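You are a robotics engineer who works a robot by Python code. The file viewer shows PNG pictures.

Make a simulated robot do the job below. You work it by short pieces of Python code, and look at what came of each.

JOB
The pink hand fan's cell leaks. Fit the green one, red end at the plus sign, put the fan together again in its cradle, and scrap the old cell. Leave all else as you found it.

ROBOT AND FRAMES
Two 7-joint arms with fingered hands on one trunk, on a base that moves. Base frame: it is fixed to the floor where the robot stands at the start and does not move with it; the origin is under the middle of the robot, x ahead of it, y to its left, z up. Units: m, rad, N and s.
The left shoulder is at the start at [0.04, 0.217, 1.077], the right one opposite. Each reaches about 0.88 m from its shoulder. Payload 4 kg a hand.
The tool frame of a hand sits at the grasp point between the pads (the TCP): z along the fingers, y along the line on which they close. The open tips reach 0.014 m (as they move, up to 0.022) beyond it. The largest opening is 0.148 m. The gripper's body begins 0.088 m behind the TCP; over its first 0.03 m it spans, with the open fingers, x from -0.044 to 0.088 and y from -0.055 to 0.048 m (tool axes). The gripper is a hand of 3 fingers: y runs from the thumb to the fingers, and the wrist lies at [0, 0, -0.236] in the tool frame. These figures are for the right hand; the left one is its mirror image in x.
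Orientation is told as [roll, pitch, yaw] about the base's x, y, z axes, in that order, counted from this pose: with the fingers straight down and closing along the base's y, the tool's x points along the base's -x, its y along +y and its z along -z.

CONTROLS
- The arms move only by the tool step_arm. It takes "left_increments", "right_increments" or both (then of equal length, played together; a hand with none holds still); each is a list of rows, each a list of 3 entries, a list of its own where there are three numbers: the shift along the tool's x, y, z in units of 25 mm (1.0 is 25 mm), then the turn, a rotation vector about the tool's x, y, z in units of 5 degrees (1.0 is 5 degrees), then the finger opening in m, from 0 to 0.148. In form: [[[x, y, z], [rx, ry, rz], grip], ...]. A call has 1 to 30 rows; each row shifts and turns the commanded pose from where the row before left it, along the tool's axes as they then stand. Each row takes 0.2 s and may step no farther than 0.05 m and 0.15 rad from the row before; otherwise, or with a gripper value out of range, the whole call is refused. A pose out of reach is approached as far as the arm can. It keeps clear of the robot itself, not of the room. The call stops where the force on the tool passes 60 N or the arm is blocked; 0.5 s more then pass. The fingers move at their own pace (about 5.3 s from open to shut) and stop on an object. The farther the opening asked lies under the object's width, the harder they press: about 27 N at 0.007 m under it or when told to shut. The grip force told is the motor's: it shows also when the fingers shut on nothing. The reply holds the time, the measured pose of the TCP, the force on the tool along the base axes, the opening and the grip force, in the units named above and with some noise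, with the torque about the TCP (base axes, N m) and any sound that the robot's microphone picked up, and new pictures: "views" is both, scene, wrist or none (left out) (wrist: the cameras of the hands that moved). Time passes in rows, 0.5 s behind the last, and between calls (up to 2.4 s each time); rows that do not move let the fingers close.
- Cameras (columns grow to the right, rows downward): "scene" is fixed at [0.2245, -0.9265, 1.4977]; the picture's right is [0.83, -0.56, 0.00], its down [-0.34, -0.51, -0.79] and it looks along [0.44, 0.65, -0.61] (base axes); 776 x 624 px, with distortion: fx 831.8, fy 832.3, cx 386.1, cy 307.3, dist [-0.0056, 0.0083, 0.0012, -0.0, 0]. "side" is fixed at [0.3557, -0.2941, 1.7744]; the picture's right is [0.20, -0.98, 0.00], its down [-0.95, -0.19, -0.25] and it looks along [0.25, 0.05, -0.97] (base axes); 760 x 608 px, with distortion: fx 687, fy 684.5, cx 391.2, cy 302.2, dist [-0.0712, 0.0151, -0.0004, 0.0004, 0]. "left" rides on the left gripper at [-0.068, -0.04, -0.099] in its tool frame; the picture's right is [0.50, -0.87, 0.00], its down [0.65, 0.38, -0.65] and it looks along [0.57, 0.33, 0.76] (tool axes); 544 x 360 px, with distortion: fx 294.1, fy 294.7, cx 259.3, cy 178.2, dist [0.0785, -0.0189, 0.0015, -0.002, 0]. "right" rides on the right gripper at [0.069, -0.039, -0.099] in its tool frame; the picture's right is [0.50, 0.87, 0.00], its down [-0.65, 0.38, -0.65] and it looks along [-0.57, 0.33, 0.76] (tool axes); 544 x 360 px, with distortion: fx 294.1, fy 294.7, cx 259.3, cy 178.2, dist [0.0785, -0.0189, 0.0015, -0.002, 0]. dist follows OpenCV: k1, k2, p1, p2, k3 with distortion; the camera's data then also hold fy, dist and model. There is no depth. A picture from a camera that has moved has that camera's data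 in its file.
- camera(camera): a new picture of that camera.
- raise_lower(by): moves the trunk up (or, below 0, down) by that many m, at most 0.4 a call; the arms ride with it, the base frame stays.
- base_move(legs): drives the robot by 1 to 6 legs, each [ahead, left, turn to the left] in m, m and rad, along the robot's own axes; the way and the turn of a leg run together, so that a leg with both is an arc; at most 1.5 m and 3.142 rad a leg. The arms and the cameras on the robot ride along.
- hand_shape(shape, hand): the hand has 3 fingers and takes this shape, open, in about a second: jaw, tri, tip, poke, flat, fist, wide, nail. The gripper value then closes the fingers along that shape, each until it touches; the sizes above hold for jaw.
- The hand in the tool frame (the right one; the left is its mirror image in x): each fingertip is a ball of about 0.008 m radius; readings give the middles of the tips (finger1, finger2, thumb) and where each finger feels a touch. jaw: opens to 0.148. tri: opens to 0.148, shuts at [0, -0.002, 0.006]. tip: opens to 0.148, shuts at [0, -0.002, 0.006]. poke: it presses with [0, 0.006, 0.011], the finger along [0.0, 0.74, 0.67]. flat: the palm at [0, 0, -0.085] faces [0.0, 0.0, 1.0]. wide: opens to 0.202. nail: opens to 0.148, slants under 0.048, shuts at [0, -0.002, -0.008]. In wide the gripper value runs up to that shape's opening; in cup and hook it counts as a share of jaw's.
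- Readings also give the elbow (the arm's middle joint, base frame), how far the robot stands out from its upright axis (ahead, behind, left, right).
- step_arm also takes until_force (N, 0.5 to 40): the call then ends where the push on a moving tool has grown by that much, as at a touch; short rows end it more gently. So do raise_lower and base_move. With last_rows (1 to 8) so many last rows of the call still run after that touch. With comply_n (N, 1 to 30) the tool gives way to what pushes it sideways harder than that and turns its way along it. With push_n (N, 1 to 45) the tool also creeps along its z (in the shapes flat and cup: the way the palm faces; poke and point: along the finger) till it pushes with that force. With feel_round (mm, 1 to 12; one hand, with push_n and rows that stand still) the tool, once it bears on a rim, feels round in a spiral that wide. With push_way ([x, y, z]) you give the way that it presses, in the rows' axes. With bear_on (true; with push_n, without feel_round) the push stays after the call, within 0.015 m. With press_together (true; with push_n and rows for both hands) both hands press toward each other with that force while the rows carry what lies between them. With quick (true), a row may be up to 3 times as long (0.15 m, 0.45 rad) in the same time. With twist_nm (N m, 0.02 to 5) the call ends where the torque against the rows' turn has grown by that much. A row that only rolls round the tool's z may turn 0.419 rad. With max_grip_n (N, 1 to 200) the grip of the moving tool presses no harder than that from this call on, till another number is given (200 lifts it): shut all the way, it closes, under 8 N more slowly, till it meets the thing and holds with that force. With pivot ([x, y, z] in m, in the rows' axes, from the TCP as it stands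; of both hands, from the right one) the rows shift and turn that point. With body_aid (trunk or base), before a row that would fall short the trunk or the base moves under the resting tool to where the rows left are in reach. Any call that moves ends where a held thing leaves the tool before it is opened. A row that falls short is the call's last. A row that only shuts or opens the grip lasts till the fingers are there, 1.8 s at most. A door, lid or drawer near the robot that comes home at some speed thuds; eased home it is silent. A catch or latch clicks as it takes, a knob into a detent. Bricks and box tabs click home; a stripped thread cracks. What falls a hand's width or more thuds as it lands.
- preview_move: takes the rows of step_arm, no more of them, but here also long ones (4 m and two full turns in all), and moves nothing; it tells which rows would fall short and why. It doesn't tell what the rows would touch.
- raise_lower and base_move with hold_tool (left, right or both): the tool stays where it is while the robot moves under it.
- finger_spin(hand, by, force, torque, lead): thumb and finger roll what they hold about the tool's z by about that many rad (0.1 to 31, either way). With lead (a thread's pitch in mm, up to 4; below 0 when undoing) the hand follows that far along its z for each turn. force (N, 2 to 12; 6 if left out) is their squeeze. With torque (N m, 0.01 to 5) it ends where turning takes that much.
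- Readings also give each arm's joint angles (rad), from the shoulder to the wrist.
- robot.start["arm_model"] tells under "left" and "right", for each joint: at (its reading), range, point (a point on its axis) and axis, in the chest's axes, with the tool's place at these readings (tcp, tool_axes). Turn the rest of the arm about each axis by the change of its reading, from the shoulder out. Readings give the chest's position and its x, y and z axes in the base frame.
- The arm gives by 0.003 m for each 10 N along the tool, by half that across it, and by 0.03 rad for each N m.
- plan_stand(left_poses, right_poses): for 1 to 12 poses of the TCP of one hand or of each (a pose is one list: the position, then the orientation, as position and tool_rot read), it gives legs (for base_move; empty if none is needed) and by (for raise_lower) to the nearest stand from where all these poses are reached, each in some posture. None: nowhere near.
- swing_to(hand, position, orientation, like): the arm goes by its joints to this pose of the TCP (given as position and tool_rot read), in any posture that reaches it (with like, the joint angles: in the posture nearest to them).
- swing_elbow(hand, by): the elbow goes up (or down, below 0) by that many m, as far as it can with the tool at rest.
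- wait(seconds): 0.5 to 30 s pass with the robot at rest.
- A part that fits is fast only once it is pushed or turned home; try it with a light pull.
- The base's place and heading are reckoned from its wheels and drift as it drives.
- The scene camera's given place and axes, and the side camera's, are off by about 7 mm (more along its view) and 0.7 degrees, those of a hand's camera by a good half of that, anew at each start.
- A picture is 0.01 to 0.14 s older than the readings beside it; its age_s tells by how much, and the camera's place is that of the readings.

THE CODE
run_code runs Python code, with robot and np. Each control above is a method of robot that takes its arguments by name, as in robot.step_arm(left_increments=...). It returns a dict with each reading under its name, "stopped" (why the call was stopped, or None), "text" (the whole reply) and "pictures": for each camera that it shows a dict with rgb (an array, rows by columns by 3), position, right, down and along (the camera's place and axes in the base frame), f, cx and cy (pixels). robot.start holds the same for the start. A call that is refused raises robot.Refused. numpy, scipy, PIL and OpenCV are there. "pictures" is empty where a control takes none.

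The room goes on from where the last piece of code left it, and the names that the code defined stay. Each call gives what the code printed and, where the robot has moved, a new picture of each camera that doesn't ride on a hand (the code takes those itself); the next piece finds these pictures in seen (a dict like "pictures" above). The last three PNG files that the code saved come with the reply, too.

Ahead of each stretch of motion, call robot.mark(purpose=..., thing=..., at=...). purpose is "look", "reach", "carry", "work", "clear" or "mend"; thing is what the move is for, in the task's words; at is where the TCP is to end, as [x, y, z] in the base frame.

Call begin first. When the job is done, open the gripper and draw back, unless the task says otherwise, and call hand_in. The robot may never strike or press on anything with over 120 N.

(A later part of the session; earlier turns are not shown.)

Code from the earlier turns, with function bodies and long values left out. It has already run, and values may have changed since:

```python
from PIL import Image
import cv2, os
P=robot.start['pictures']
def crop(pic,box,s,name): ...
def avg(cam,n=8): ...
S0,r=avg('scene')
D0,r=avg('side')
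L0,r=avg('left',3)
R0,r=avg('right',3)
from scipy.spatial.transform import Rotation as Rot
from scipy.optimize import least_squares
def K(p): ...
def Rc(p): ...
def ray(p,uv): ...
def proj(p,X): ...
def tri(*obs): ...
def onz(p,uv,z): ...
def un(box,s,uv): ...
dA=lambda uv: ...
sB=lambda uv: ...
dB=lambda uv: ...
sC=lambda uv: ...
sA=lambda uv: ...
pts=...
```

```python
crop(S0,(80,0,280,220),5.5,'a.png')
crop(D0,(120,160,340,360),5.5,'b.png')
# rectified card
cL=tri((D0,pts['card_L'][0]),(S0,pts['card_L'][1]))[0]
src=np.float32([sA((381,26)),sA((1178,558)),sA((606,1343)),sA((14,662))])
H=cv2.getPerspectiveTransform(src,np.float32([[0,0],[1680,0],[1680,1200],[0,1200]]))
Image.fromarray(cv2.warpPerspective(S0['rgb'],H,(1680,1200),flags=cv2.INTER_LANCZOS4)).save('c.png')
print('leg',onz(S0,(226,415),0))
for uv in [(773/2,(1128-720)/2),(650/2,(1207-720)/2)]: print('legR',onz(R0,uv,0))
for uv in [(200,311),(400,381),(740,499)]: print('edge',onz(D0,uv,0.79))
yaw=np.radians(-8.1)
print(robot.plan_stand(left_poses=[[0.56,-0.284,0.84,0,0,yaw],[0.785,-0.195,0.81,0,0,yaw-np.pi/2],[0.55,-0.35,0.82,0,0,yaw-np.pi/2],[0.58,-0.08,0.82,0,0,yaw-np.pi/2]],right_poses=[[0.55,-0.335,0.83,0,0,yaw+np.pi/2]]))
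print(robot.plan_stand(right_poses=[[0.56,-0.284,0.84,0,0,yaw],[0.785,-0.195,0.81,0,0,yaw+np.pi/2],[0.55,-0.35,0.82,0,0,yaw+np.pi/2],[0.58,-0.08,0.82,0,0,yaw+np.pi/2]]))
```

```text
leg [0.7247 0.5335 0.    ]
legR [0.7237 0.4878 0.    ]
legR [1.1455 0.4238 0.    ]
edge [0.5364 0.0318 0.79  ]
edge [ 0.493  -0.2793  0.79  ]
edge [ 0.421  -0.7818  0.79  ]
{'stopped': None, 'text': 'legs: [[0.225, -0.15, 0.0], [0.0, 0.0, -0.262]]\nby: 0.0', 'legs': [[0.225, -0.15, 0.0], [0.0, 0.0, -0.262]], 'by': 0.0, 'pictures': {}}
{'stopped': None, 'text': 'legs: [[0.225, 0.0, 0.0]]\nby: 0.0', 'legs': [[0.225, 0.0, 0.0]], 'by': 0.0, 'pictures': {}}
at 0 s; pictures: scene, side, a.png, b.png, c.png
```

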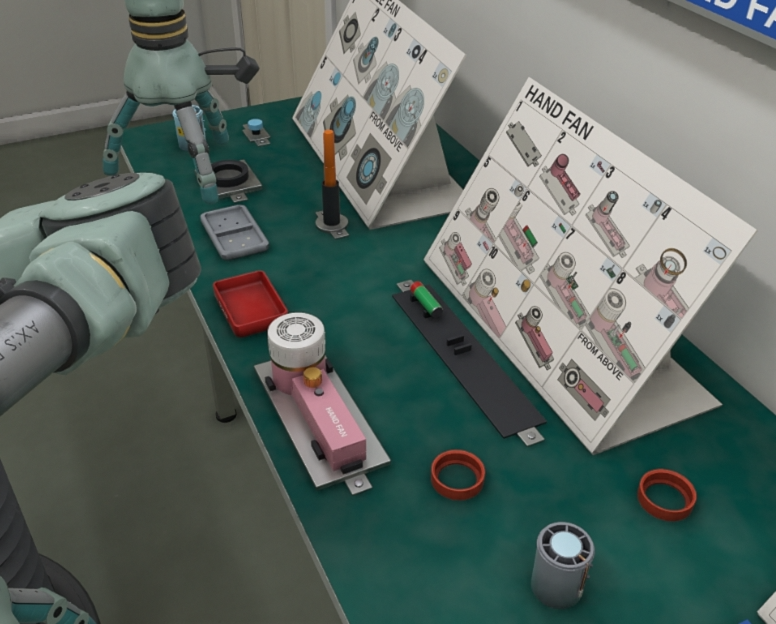

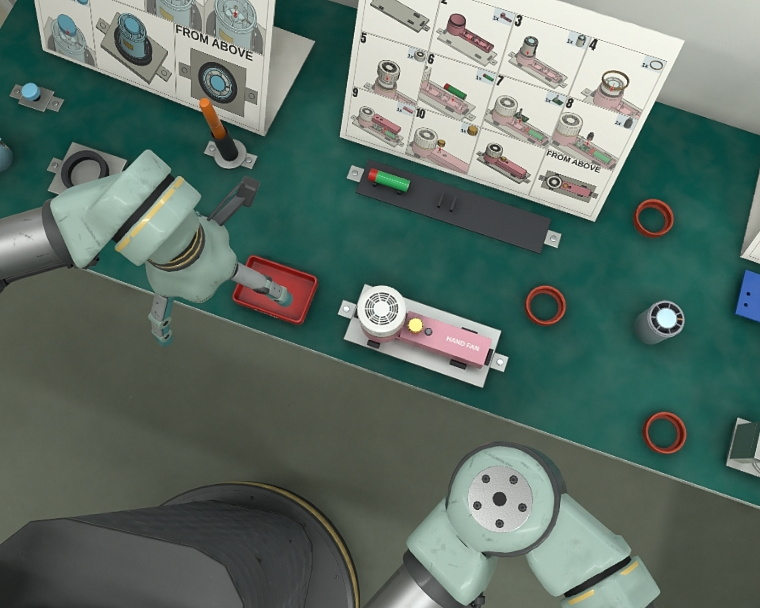

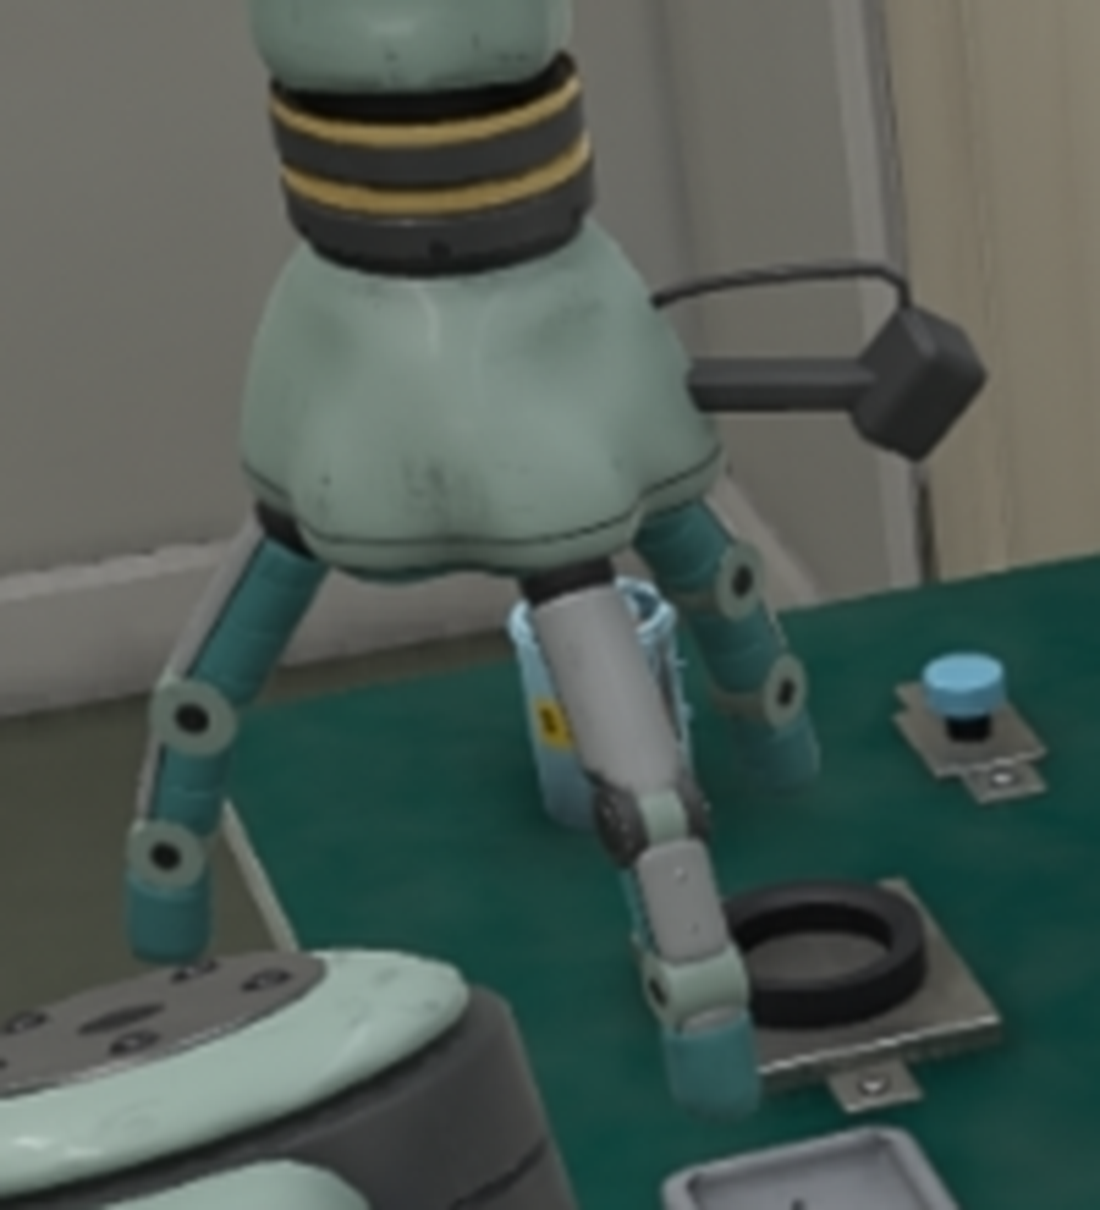

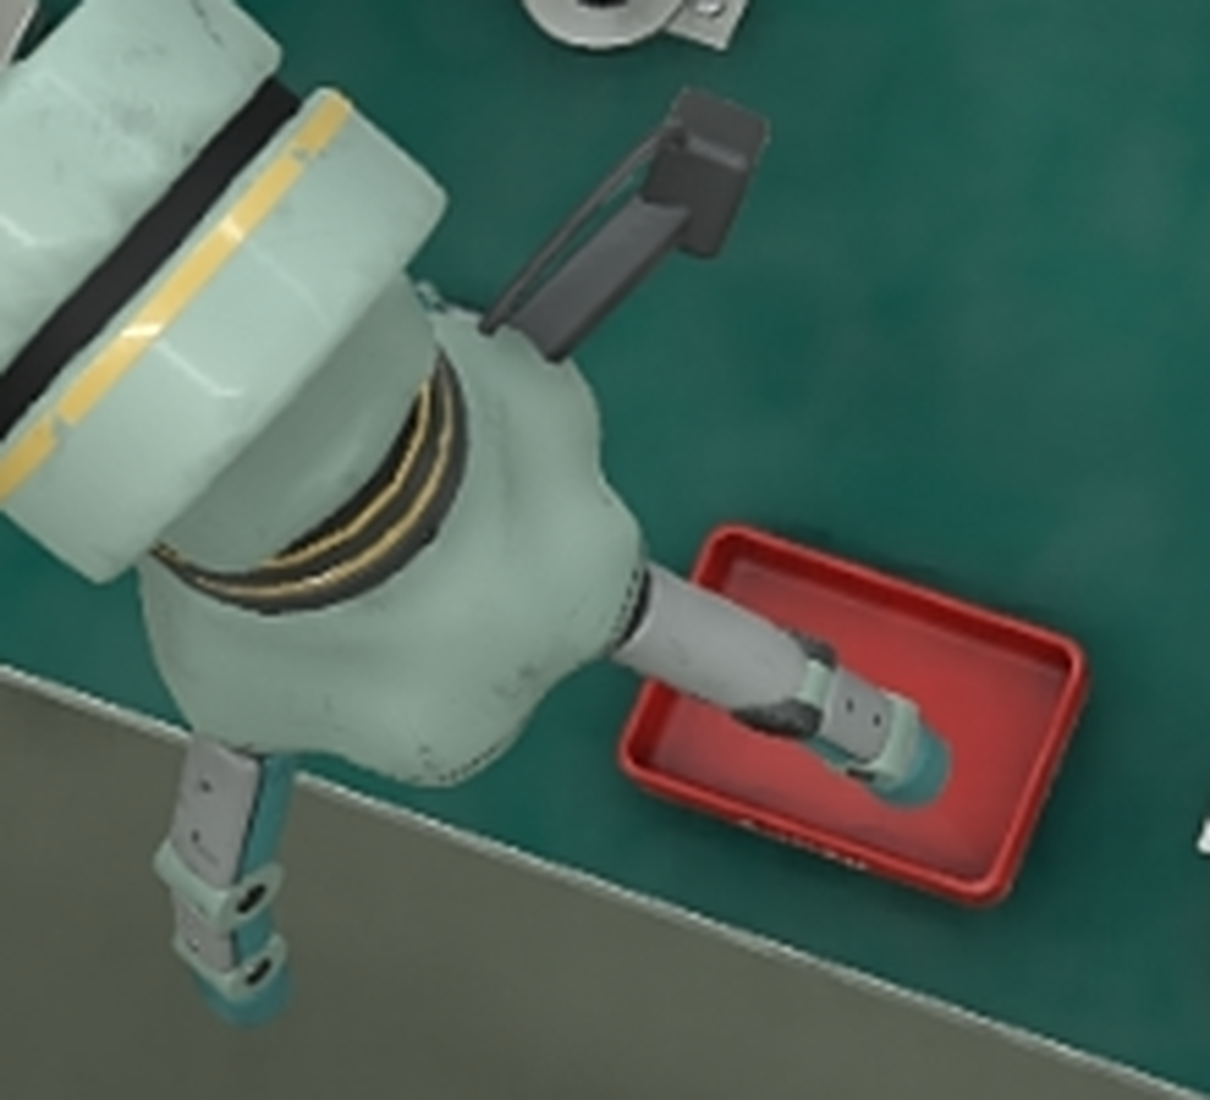

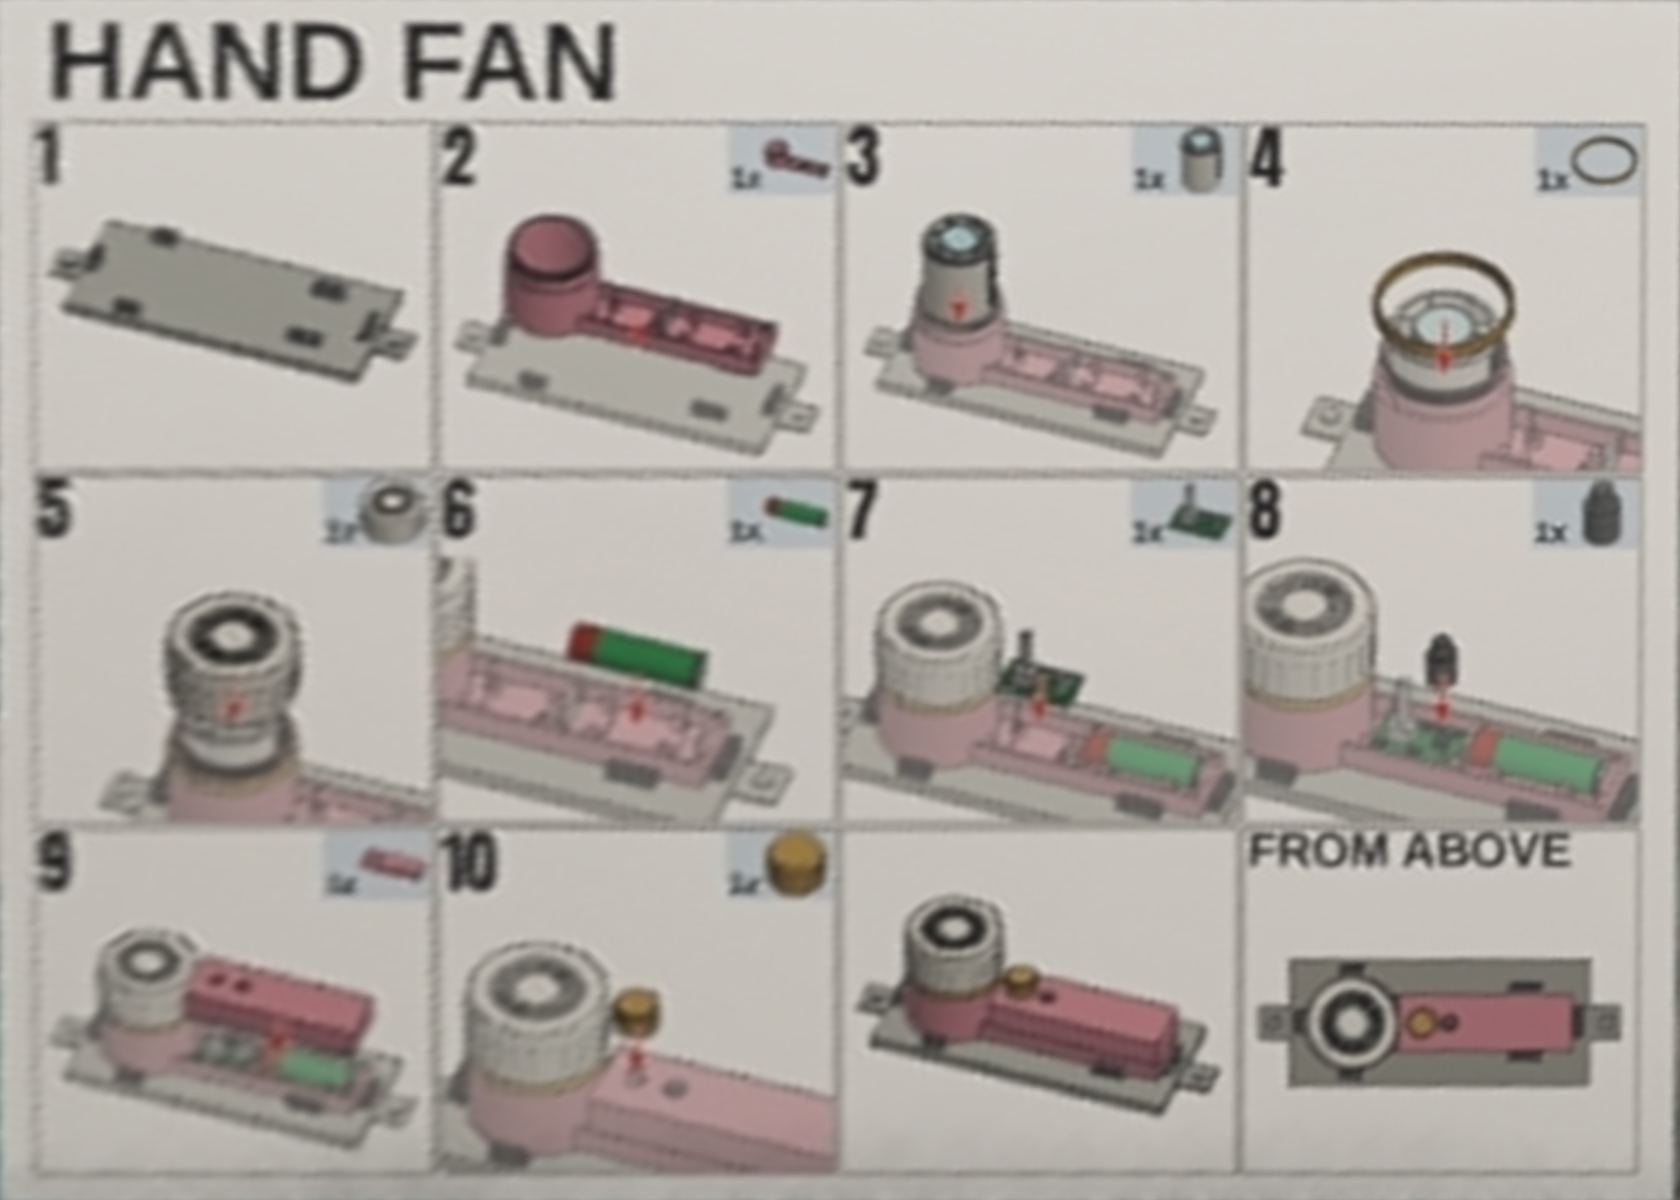

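```python
AM=robot.start['arm_model']
R0T=np.diag([-1.,1,-1])
def Rtool(rpy): return Rot.from_euler('xyz',rpy).as_matrix()@R0T
def rpy_of(R): return Rot.from_matrix(R@R0T).as_euler('xyz')
def fk(h,q):
    m=AM[h]; T=np.eye(4); P=[]
    for i in range(7):
        a=np.array(m['axis'][i]);a/=np.linalg.norm(a);p=np.array(m['point'][i])
        P.append(T[:3,:3]@p+T[:3,3])
        R=Rot.from_rotvec(a*(q[i]-m['at'][i])).as_matrix()
        A=np.eye(4);A[:3,:3]=R;A[:3,3]=p-R@p;T=T@A
    return T[:3,:3]@np.array(m['tcp'])+T[:3,3],T[:3,:3]@np.array(m['tool_axes']).T,np.array(P)
def ik(h,p,R,q0,base,w=0.02):
    Rb=Rot.from_euler('z',base[2]).as_matrix(); c=np.array([base[0],base[1],1.0757])
    pl=Rb.T@(np.array(p)-c);Rl=Rb.T@R
    lo,hi=np.array(AM[h]['range']).T
    def f(q):
        a,b,_=fk(h,q); return np.r_[(a-pl)*10,Rot.from_matrix(b@Rl.T).as_rotvec()*2,w*(q-q0)]
    s=least_squares(f,np.clip(q0,lo+1e-3,hi-1e-3),bounds=(lo,hi))
    return s.x,np.linalg.norm(s.fun[:6]),Rb@fk(h,s.x)[2][3]+c
base=(0.18,-0.24,-0.2)
q=np.array(AM['left']['at'])
for n,p,y in [('knob',(0.56,-0.284,0.845),-8),('mat',(0.755,-0.345,0.805),-8),('old',(0.55,-0.35,0.82),82),('scrap',(0.58,-0.08,0.82),82),('green',(0.785,-0.195,0.81),82)]:
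    q,e,el=ik('left',p,Rtool([0,0,np.radians(y)]),q,base);print(n,q,round(e,4),el)
rng=np.random.default_rng(0)
for y in (82,-98):
  for i in range(6):
    lo,hi=np.array(AM['right']['range']).T
    q0=np.array(AM['right']['at']) if i==0 else rng.uniform(lo,hi)*0.6
    q,e,el=ik('right',(0.55,-0.335,0.83),Rtool([0,0,np.radians(y)]),q0,base);print(y,q,round(e,4),el)
print(r.keys())
```

```text
knob [ 1.6764  0.3327 -1.6875  2.0482 -2.0543  1.7498 -0.344 ] 0.0005 [ 0.6224 -0.0135  1.1115]
mat [ 1.5913  0.0823 -1.765   1.0529 -1.9729  1.7017 -1.0694] 0.0008 [ 0.6174 -0.1048  1.0795]
old [ 1.316   0.1315 -1.3508  1.8876 -2.5954  2.2997  0.9248] 0.0007 [ 0.6109 -0.0851  0.9919]
scrap [ 1.2448  0.9328 -1.2399  2.3056 -2.4315  2.1797  0.6286] 0.0003 [0.5396 0.1923 1.009 ]
green [ 1.4007  0.4412 -1.3603  1.2923 -2.4414  2.0448  0.2011] 0.0006 [0.6162 0.0267 1.0256]
82 [ 2.0964 -0.4014  2.5656  1.9866  0.9211  1.5359 -1.7571] 1.6086 [ 0.4997 -0.393   1.2282]
82 [ 0.1409 -0.4014 -0.4816  2.2973  1.3032  2.8623 -1.261 ] 1.202 [ 0.2756 -0.32    0.7535]
82 [ 1.2016  0.2498 -1.1726  2.0304 -2.8623  2.6283  0.5177] 0.0011 [ 0.4938 -0.5872  0.9593]
82 [ 0.1409 -0.4014 -0.4813  2.2973  0.7555 -2.8623 -1.8092] 1.2019 [ 0.2756 -0.32    0.7535]
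82 [-0.2626 -0.4014 -0.3919  2.5133  0.0973 -1.8469  3.002 ] 2.1422 [ 0.1457 -0.2959  0.7491]
82 [ 1.4688  0.3124 -1.4922  2.0304 -2.3108  2.0301  0.9734] 0.0009 [ 0.5037 -0.6098  1.0448]
-98 [ 2.0964 -0.4014  2.5656  1.9874  0.9222  1.5354  1.3833] 1.6079 [ 0.4997 -0.393   1.2282]
-98 [ 0.141  -0.4014 -0.4808  2.2975  0.7556 -2.8623  1.3318] 1.2021 [ 0.2756 -0.32    0.7535]
-98 [ 1.8165  0.2691 -1.906   2.0306 -1.8831  1.4537 -1.9179] 0.0004 [ 0.5022 -0.595   1.1566]
-98 [ 2.0375  0.1587 -2.1776  2.0308 -1.6068  1.0804 -1.8531] 0.0005 [ 0.4916 -0.5555  1.2273]
-98 [ 1.8774  0.2462 -1.98    2.0302  2.0939 -1.3534  2.0126] 0.0014 [ 0.5002 -0.5869  1.1762]
-98 [ 1.8717  0.2485 -1.973   2.03    2.0943 -1.363   2.0169] 0.0015 [ 0.5004 -0.5877  1.1744]
dict_keys(['stopped', 'text', 'taken', 'pictures'])
at 0 s; pictures: none, as the robot has not moved
```

```python
robot.mark(purpose="reach",thing="pink hand fan",at=[0.686,-0.39,1.015])
r=robot.base_move(legs=[[0.18,-0.22,-0.18]])
print(r['text'])
```

```text
time: 2.4
left_position: [0.669, -0.3658, 1.0151]
left_tool_rot: [0.003, 0.004, -0.175]
left_contact_force: [-0.4, 0.4, -0.8]
left_moment: [0.04, 0.01, 0.02]
left_grip_width: 0.1478
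left_grasp_force: 0.0
left_shape: jaw
left_fingertips: [[-0.0709, 0.0412, 0.0067], [0.0712, 0.0405, 0.0064], [0.0, -0.082, 0.0055]]
left_joint angles: [2.021, 0.007, -1.756, 1.14, -1.731, 1.958, -1.112]
left_elbow: [0.5596, -0.1062, 1.2287]
right_position: [0.2195, -0.8372, 0.9724]
right_tool_rot: [0.002, 0.004, -0.173]
right_contact_force: [-0.9, 0.2, 0.0]
right_moment: [0.02, -0.03, 0.03]
right_grip_width: 0.1478
right_grasp_force: 0.2
right_shape: jaw
right_fingertips: [[0.0716, 0.0409, 0.0058], [-0.0719, 0.0409, 0.0062], [-0.0002, -0.0817, 0.0057]]
right_joint angles: [1.789, 0.421, 1.21, 1.974, 0.529, 2.157, -1.634]
right_elbow: [0.4376, -0.6735, 1.1558]
trunk travel left (down, up): [-0.247, 0.259]
robot x, y, heading: [0.1585, -0.2261, -0.175]
stands out: [0.621, 0.276, 0.276, 0.68]
chest position: [0.1638, -0.231, 1.077]
chest axes: [[0.9849, -0.1732, -0.0048], [0.1732, 0.9849, 0.003], [0.0042, -0.0038, 1.0]]
at 2 s; pictures: scene, side
```

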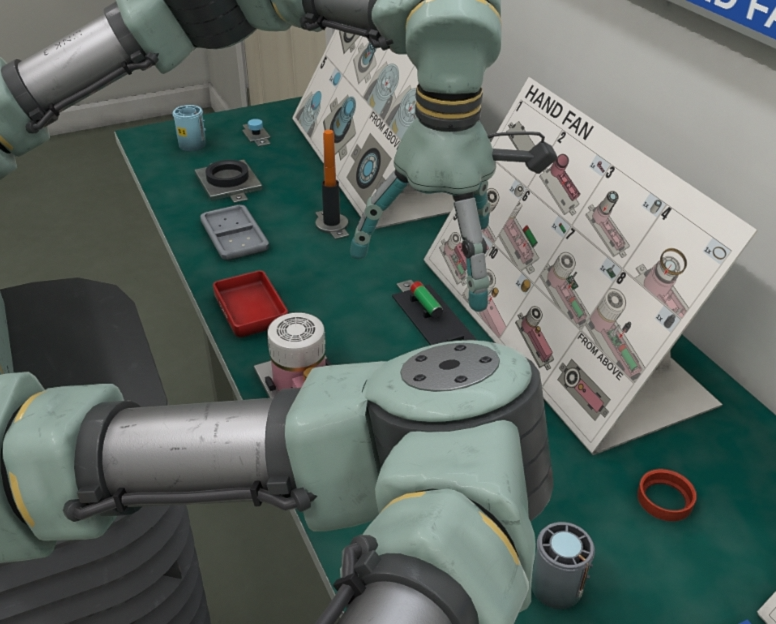

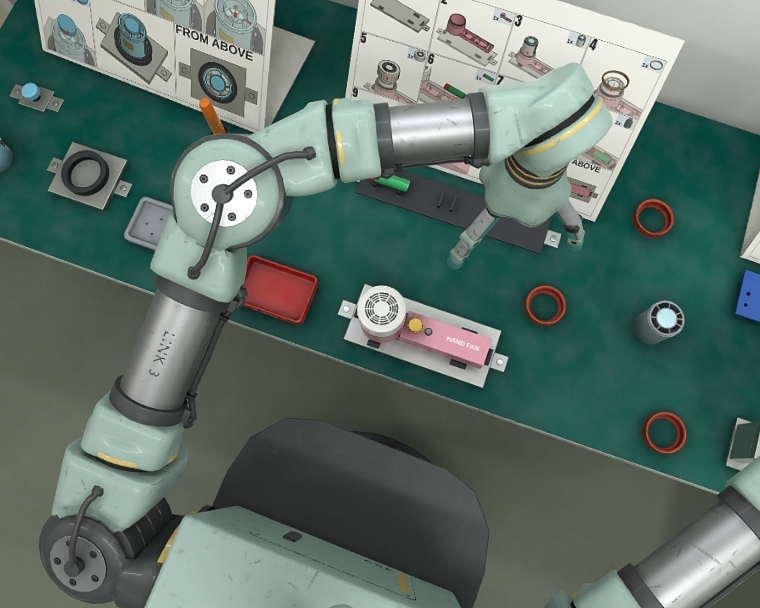

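```python
r1=r
S1,_=avg('scene'); D1,_=avg('side'); L1,_=avg('left',6); R1,_=avg('right',4)
for i in range(3):
    p=robot.camera(camera='left')['pictures']['left'];print(p['position'],p['along'])
crop(L1,(0,0,544,360),3,'a.png')
crop(S1,(330,120,570,330),5,'b.png')
crop(D1,(430,150,610,290),6,'c.png')
```

```text
[ 0.7317 -0.4162  1.113 ] [-0.504   0.4229 -0.7531]
[ 0.7317 -0.4162  1.113 ] [-0.504   0.4229 -0.7531]
[ 0.7317 -0.4162  1.113 ] [-0.504   0.4229 -0.7531]
at 2 s; pictures: a.png, b.png, c.png
```

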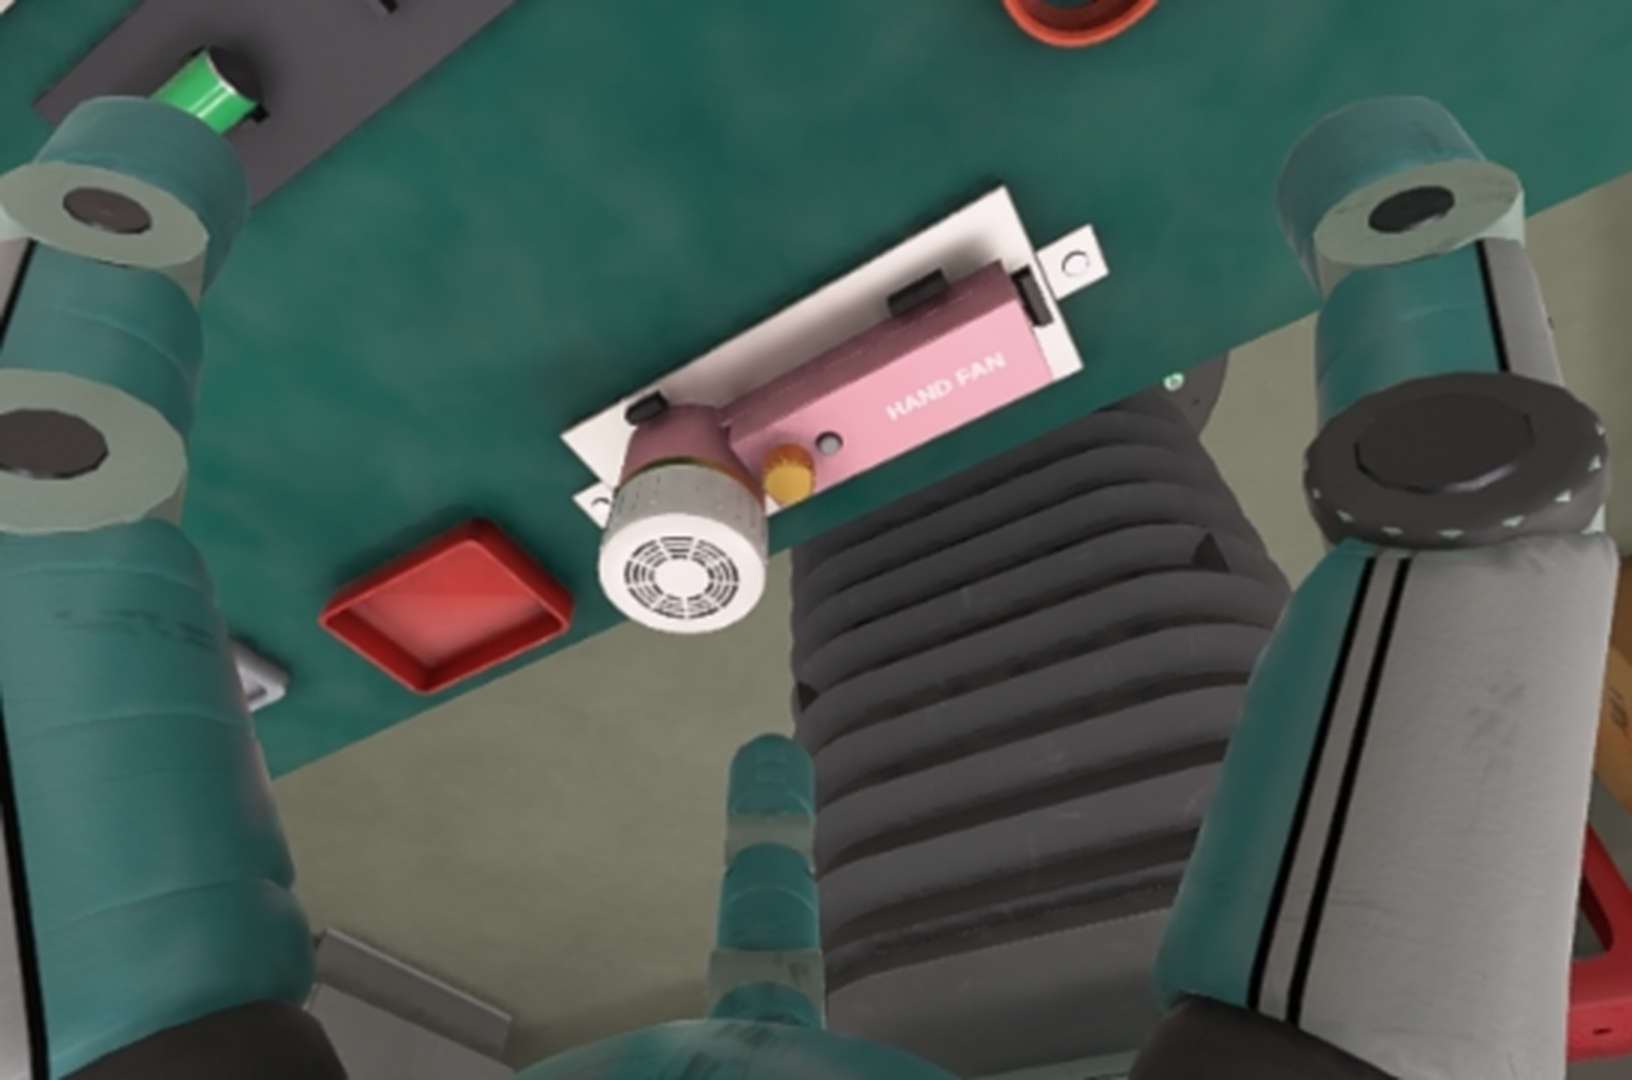

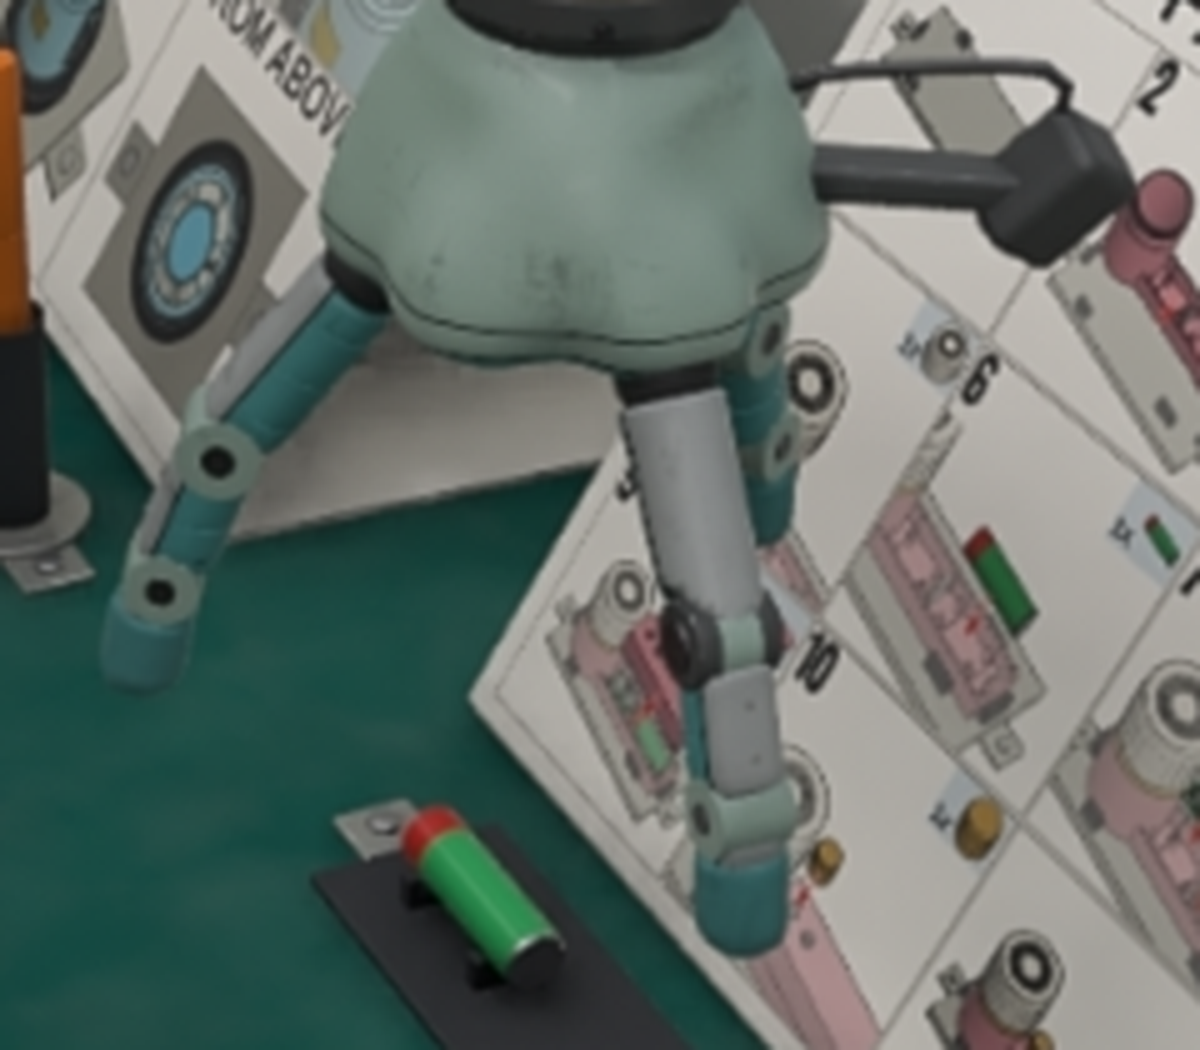

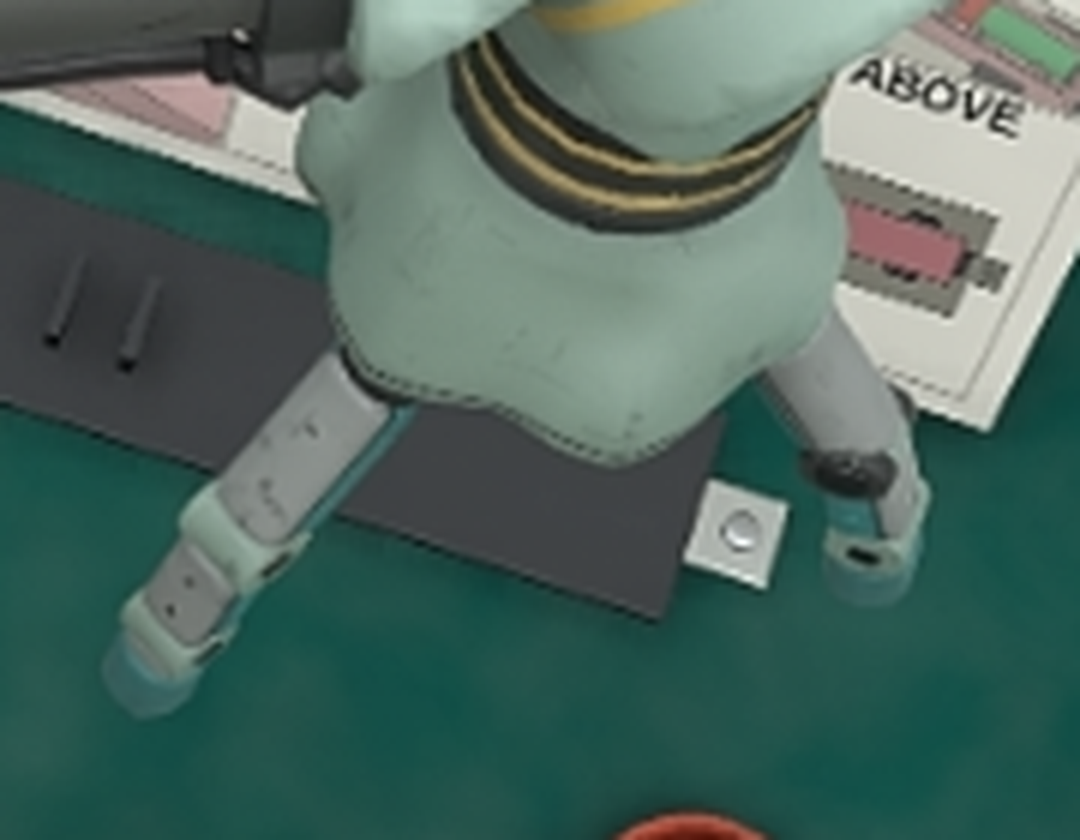

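```python
def pose(r,h): return np.array(r[h+'_position'],float),Rtool(r[h+'_tool_rot'])
for rr,pic in ((robot.start,L0),(r1,L1)):
    p,R=pose(rr,'left'); print(R.T@(pic['position']-p),'\n',(R.T@Rc(pic)).T)
for rr,pic in ((robot.start,R0),(r1,R1)):
    p,R=pose(rr,'right'); print(R.T@(pic['position']-p),'\n',(R.T@Rc(pic)).T)
p,R=pose(r1,'left'); tips=p+np.array(r1['left_fingertips'])@R.T
print(tips)
def draw(pic,box,s,name,X=(),circ=None,lines=(),flip=False):
    im=Image.fromarray(pic['rgb']).crop(box); im=np.array(im.resize((int(im.width*s),int(im.height*s)),Image.LANCZOS))
    f=lambda uv:tuple(int(round(16*v)) for v in ((uv[0]-box[0]+0.5)*s-0.5,(uv[1]-box[1]+0.5)*s-0.5))
    for x in X:
        uv=proj(pic,x)[0]; cv2.circle(im,f(uv),40,(255,0,0),-1,cv2.LINE_AA,4)
        if circ:
            d=x-pic['position'];d/=np.linalg.norm(d);a=np.cross(d,[0.3,0.2,1]);a/=np.linalg.norm(a);b=np.cross(d,a)
            c=proj(pic,[x+circ*(a*np.cos(t)+b*np.sin(t)) for t in np.linspace(0,6.283,40)])
            cv2.polylines(im,[np.array([f(u) for u in c],np.int32)],True,(255,255,0),1,cv2.LINE_AA,4)
    for ln in lines:
        c=proj(pic,ln); cv2.polylines(im,[np.array([f(u) for u in c],np.int32)],False,(0,60,255),1,cv2.LINE_AA,4)
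    if flip: im=im[::-1,::-1].copy()
    Image.fromarray(im).save(name)
draw(L1,(0,0,544,360),3,'a.png',tips,0.008)
draw(S1,(330,120,570,330),5,'b.png',tips,0.008)
draw(D1,(430,150,610,290),6,'c.png',tips,0.008)
```

```text
[-0.0692 -0.0397 -0.0993] 
 [[ 0.5    -0.866  -0.002 ]
 [ 0.6544  0.3793 -0.6542]
 [ 0.5673  0.3258  0.7564]]
[-0.0701 -0.0384 -0.0983] 
 [[ 0.4983 -0.867   0.0007]
 [ 0.656   0.3765 -0.6542]
 [ 0.5669  0.3264  0.7563]]
[ 0.0674 -0.039  -0.0984] 
 [[ 0.498   0.8672 -0.0003]
 [-0.6557  0.3763 -0.6546]
 [-0.5675  0.3261  0.756 ]]
[ 0.0686 -0.0387 -0.097 ] 
 [[ 0.4983  0.867  -0.0004]
 [-0.6553  0.3763 -0.6549]
 [-0.5677  0.3266  0.7557]]
[[ 0.746  -0.3375  1.0082]
 [ 0.6059 -0.3135  1.0091]
 [ 0.6547 -0.4465  1.0094]]
at 2 s; pictures: a.png, b.png, c.png
```

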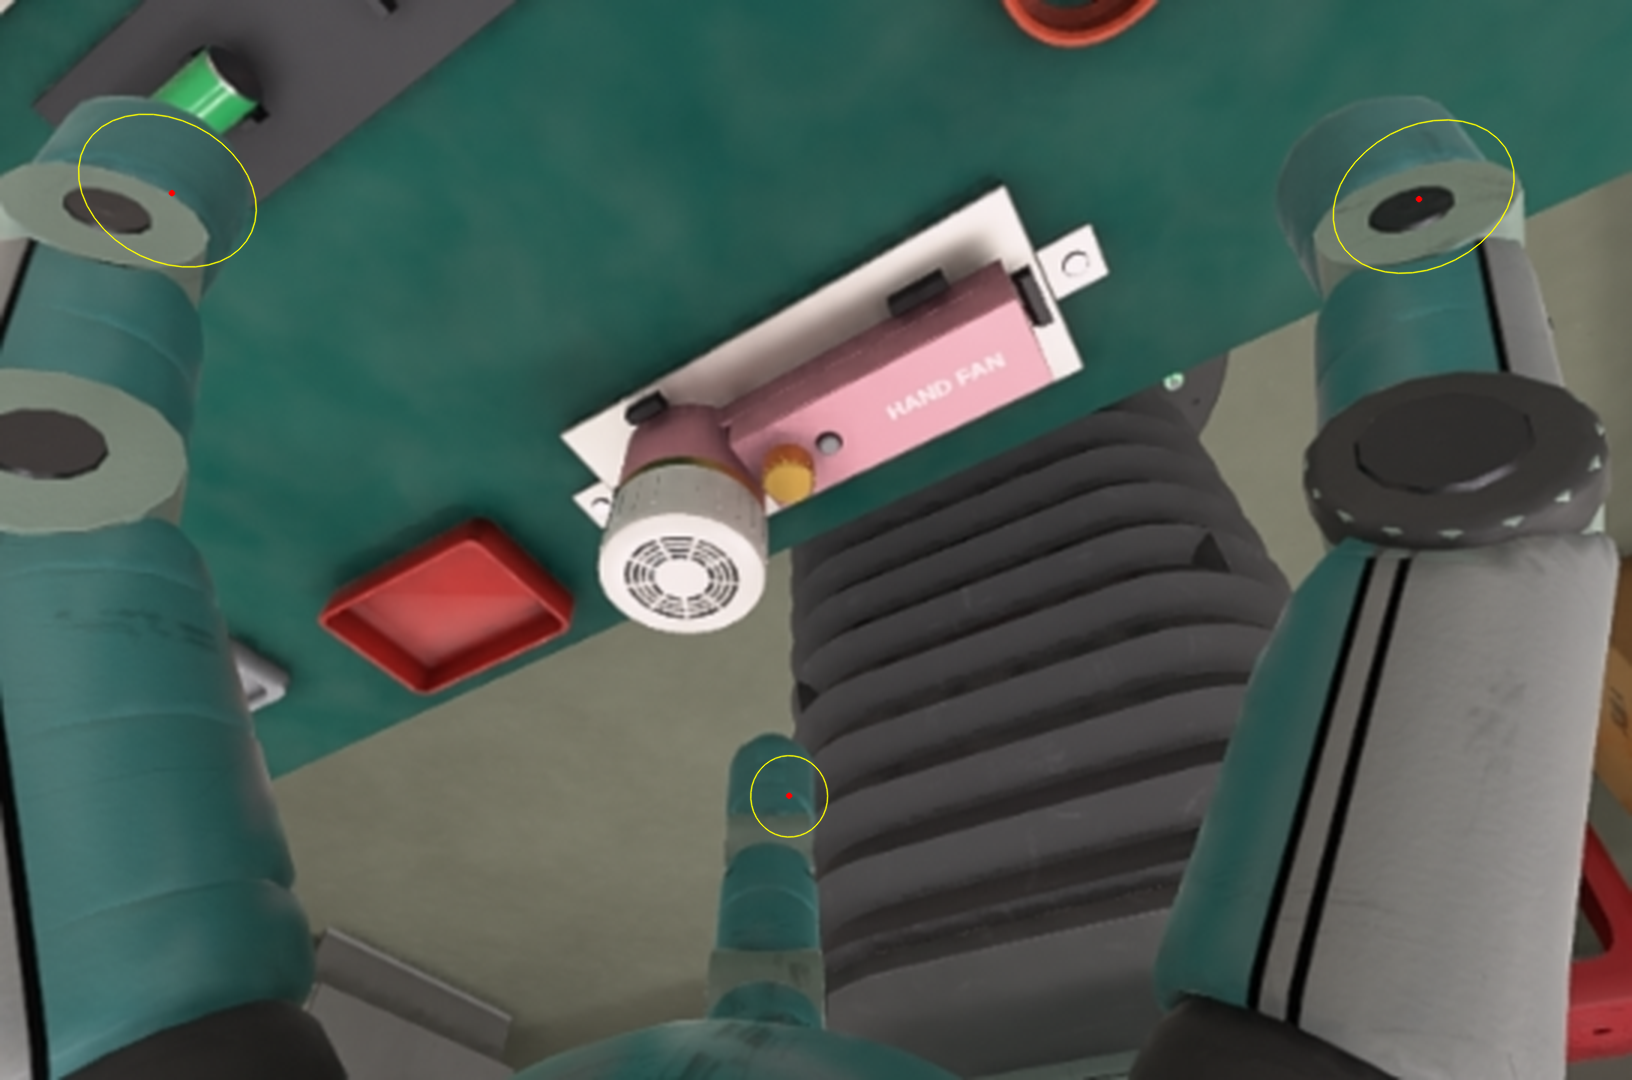

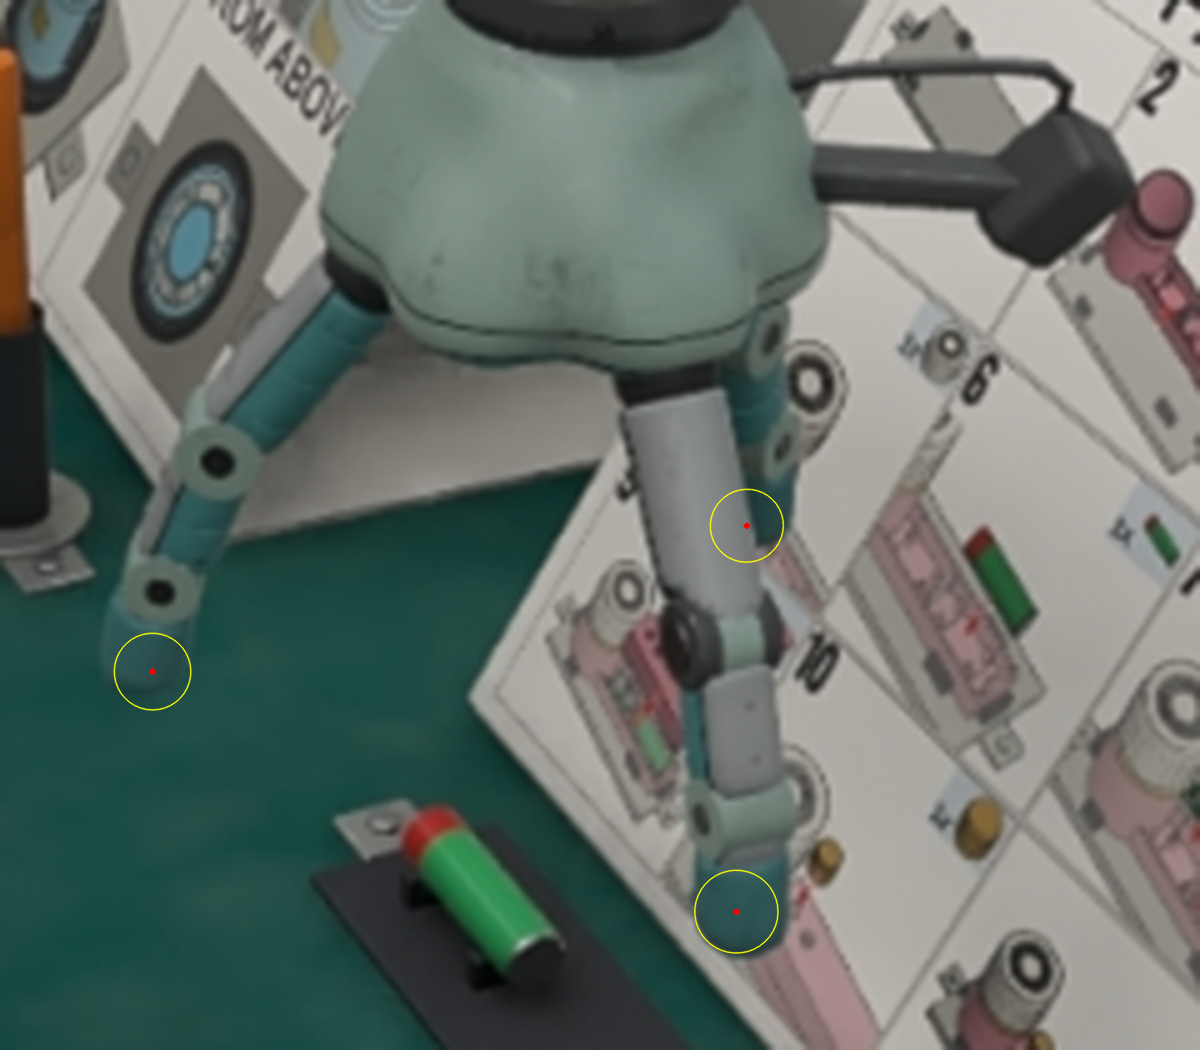

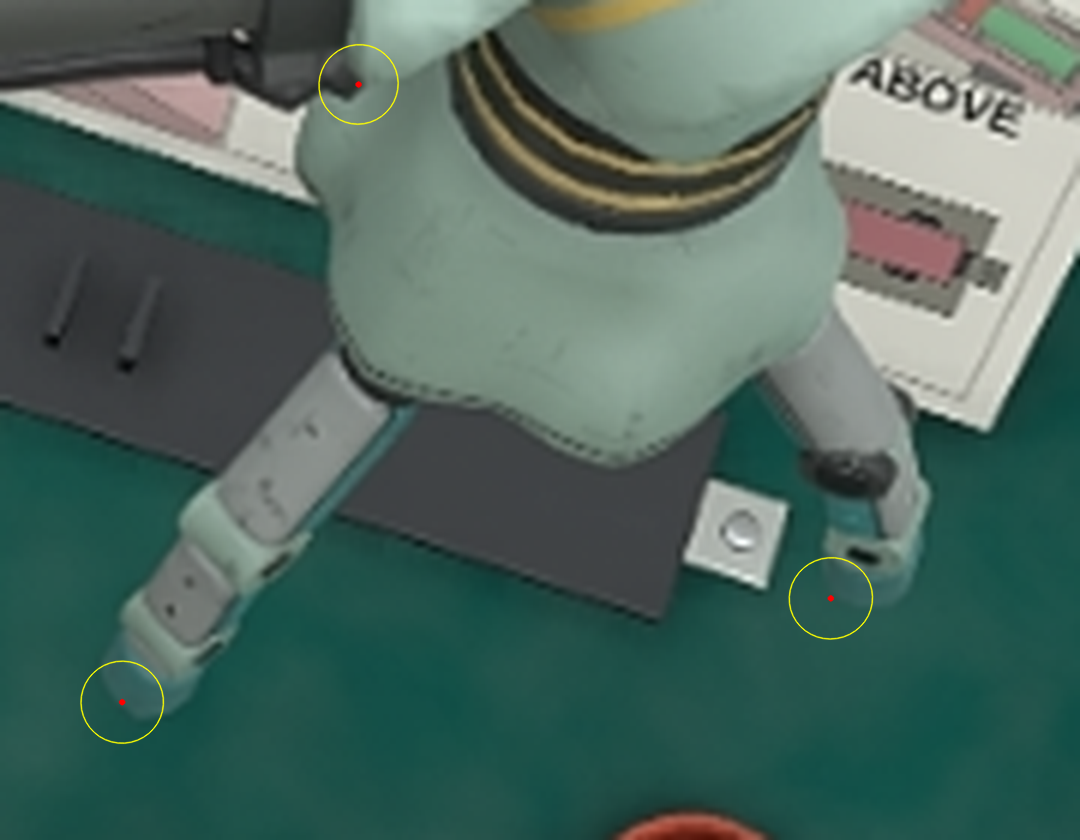

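```python
crop(L1,(180,50,380,220),8,'a.png')
crop(R1,(0,0,544,360),2,'b.png')
```

```text
at 2 s; pictures: a.png, b.png
```

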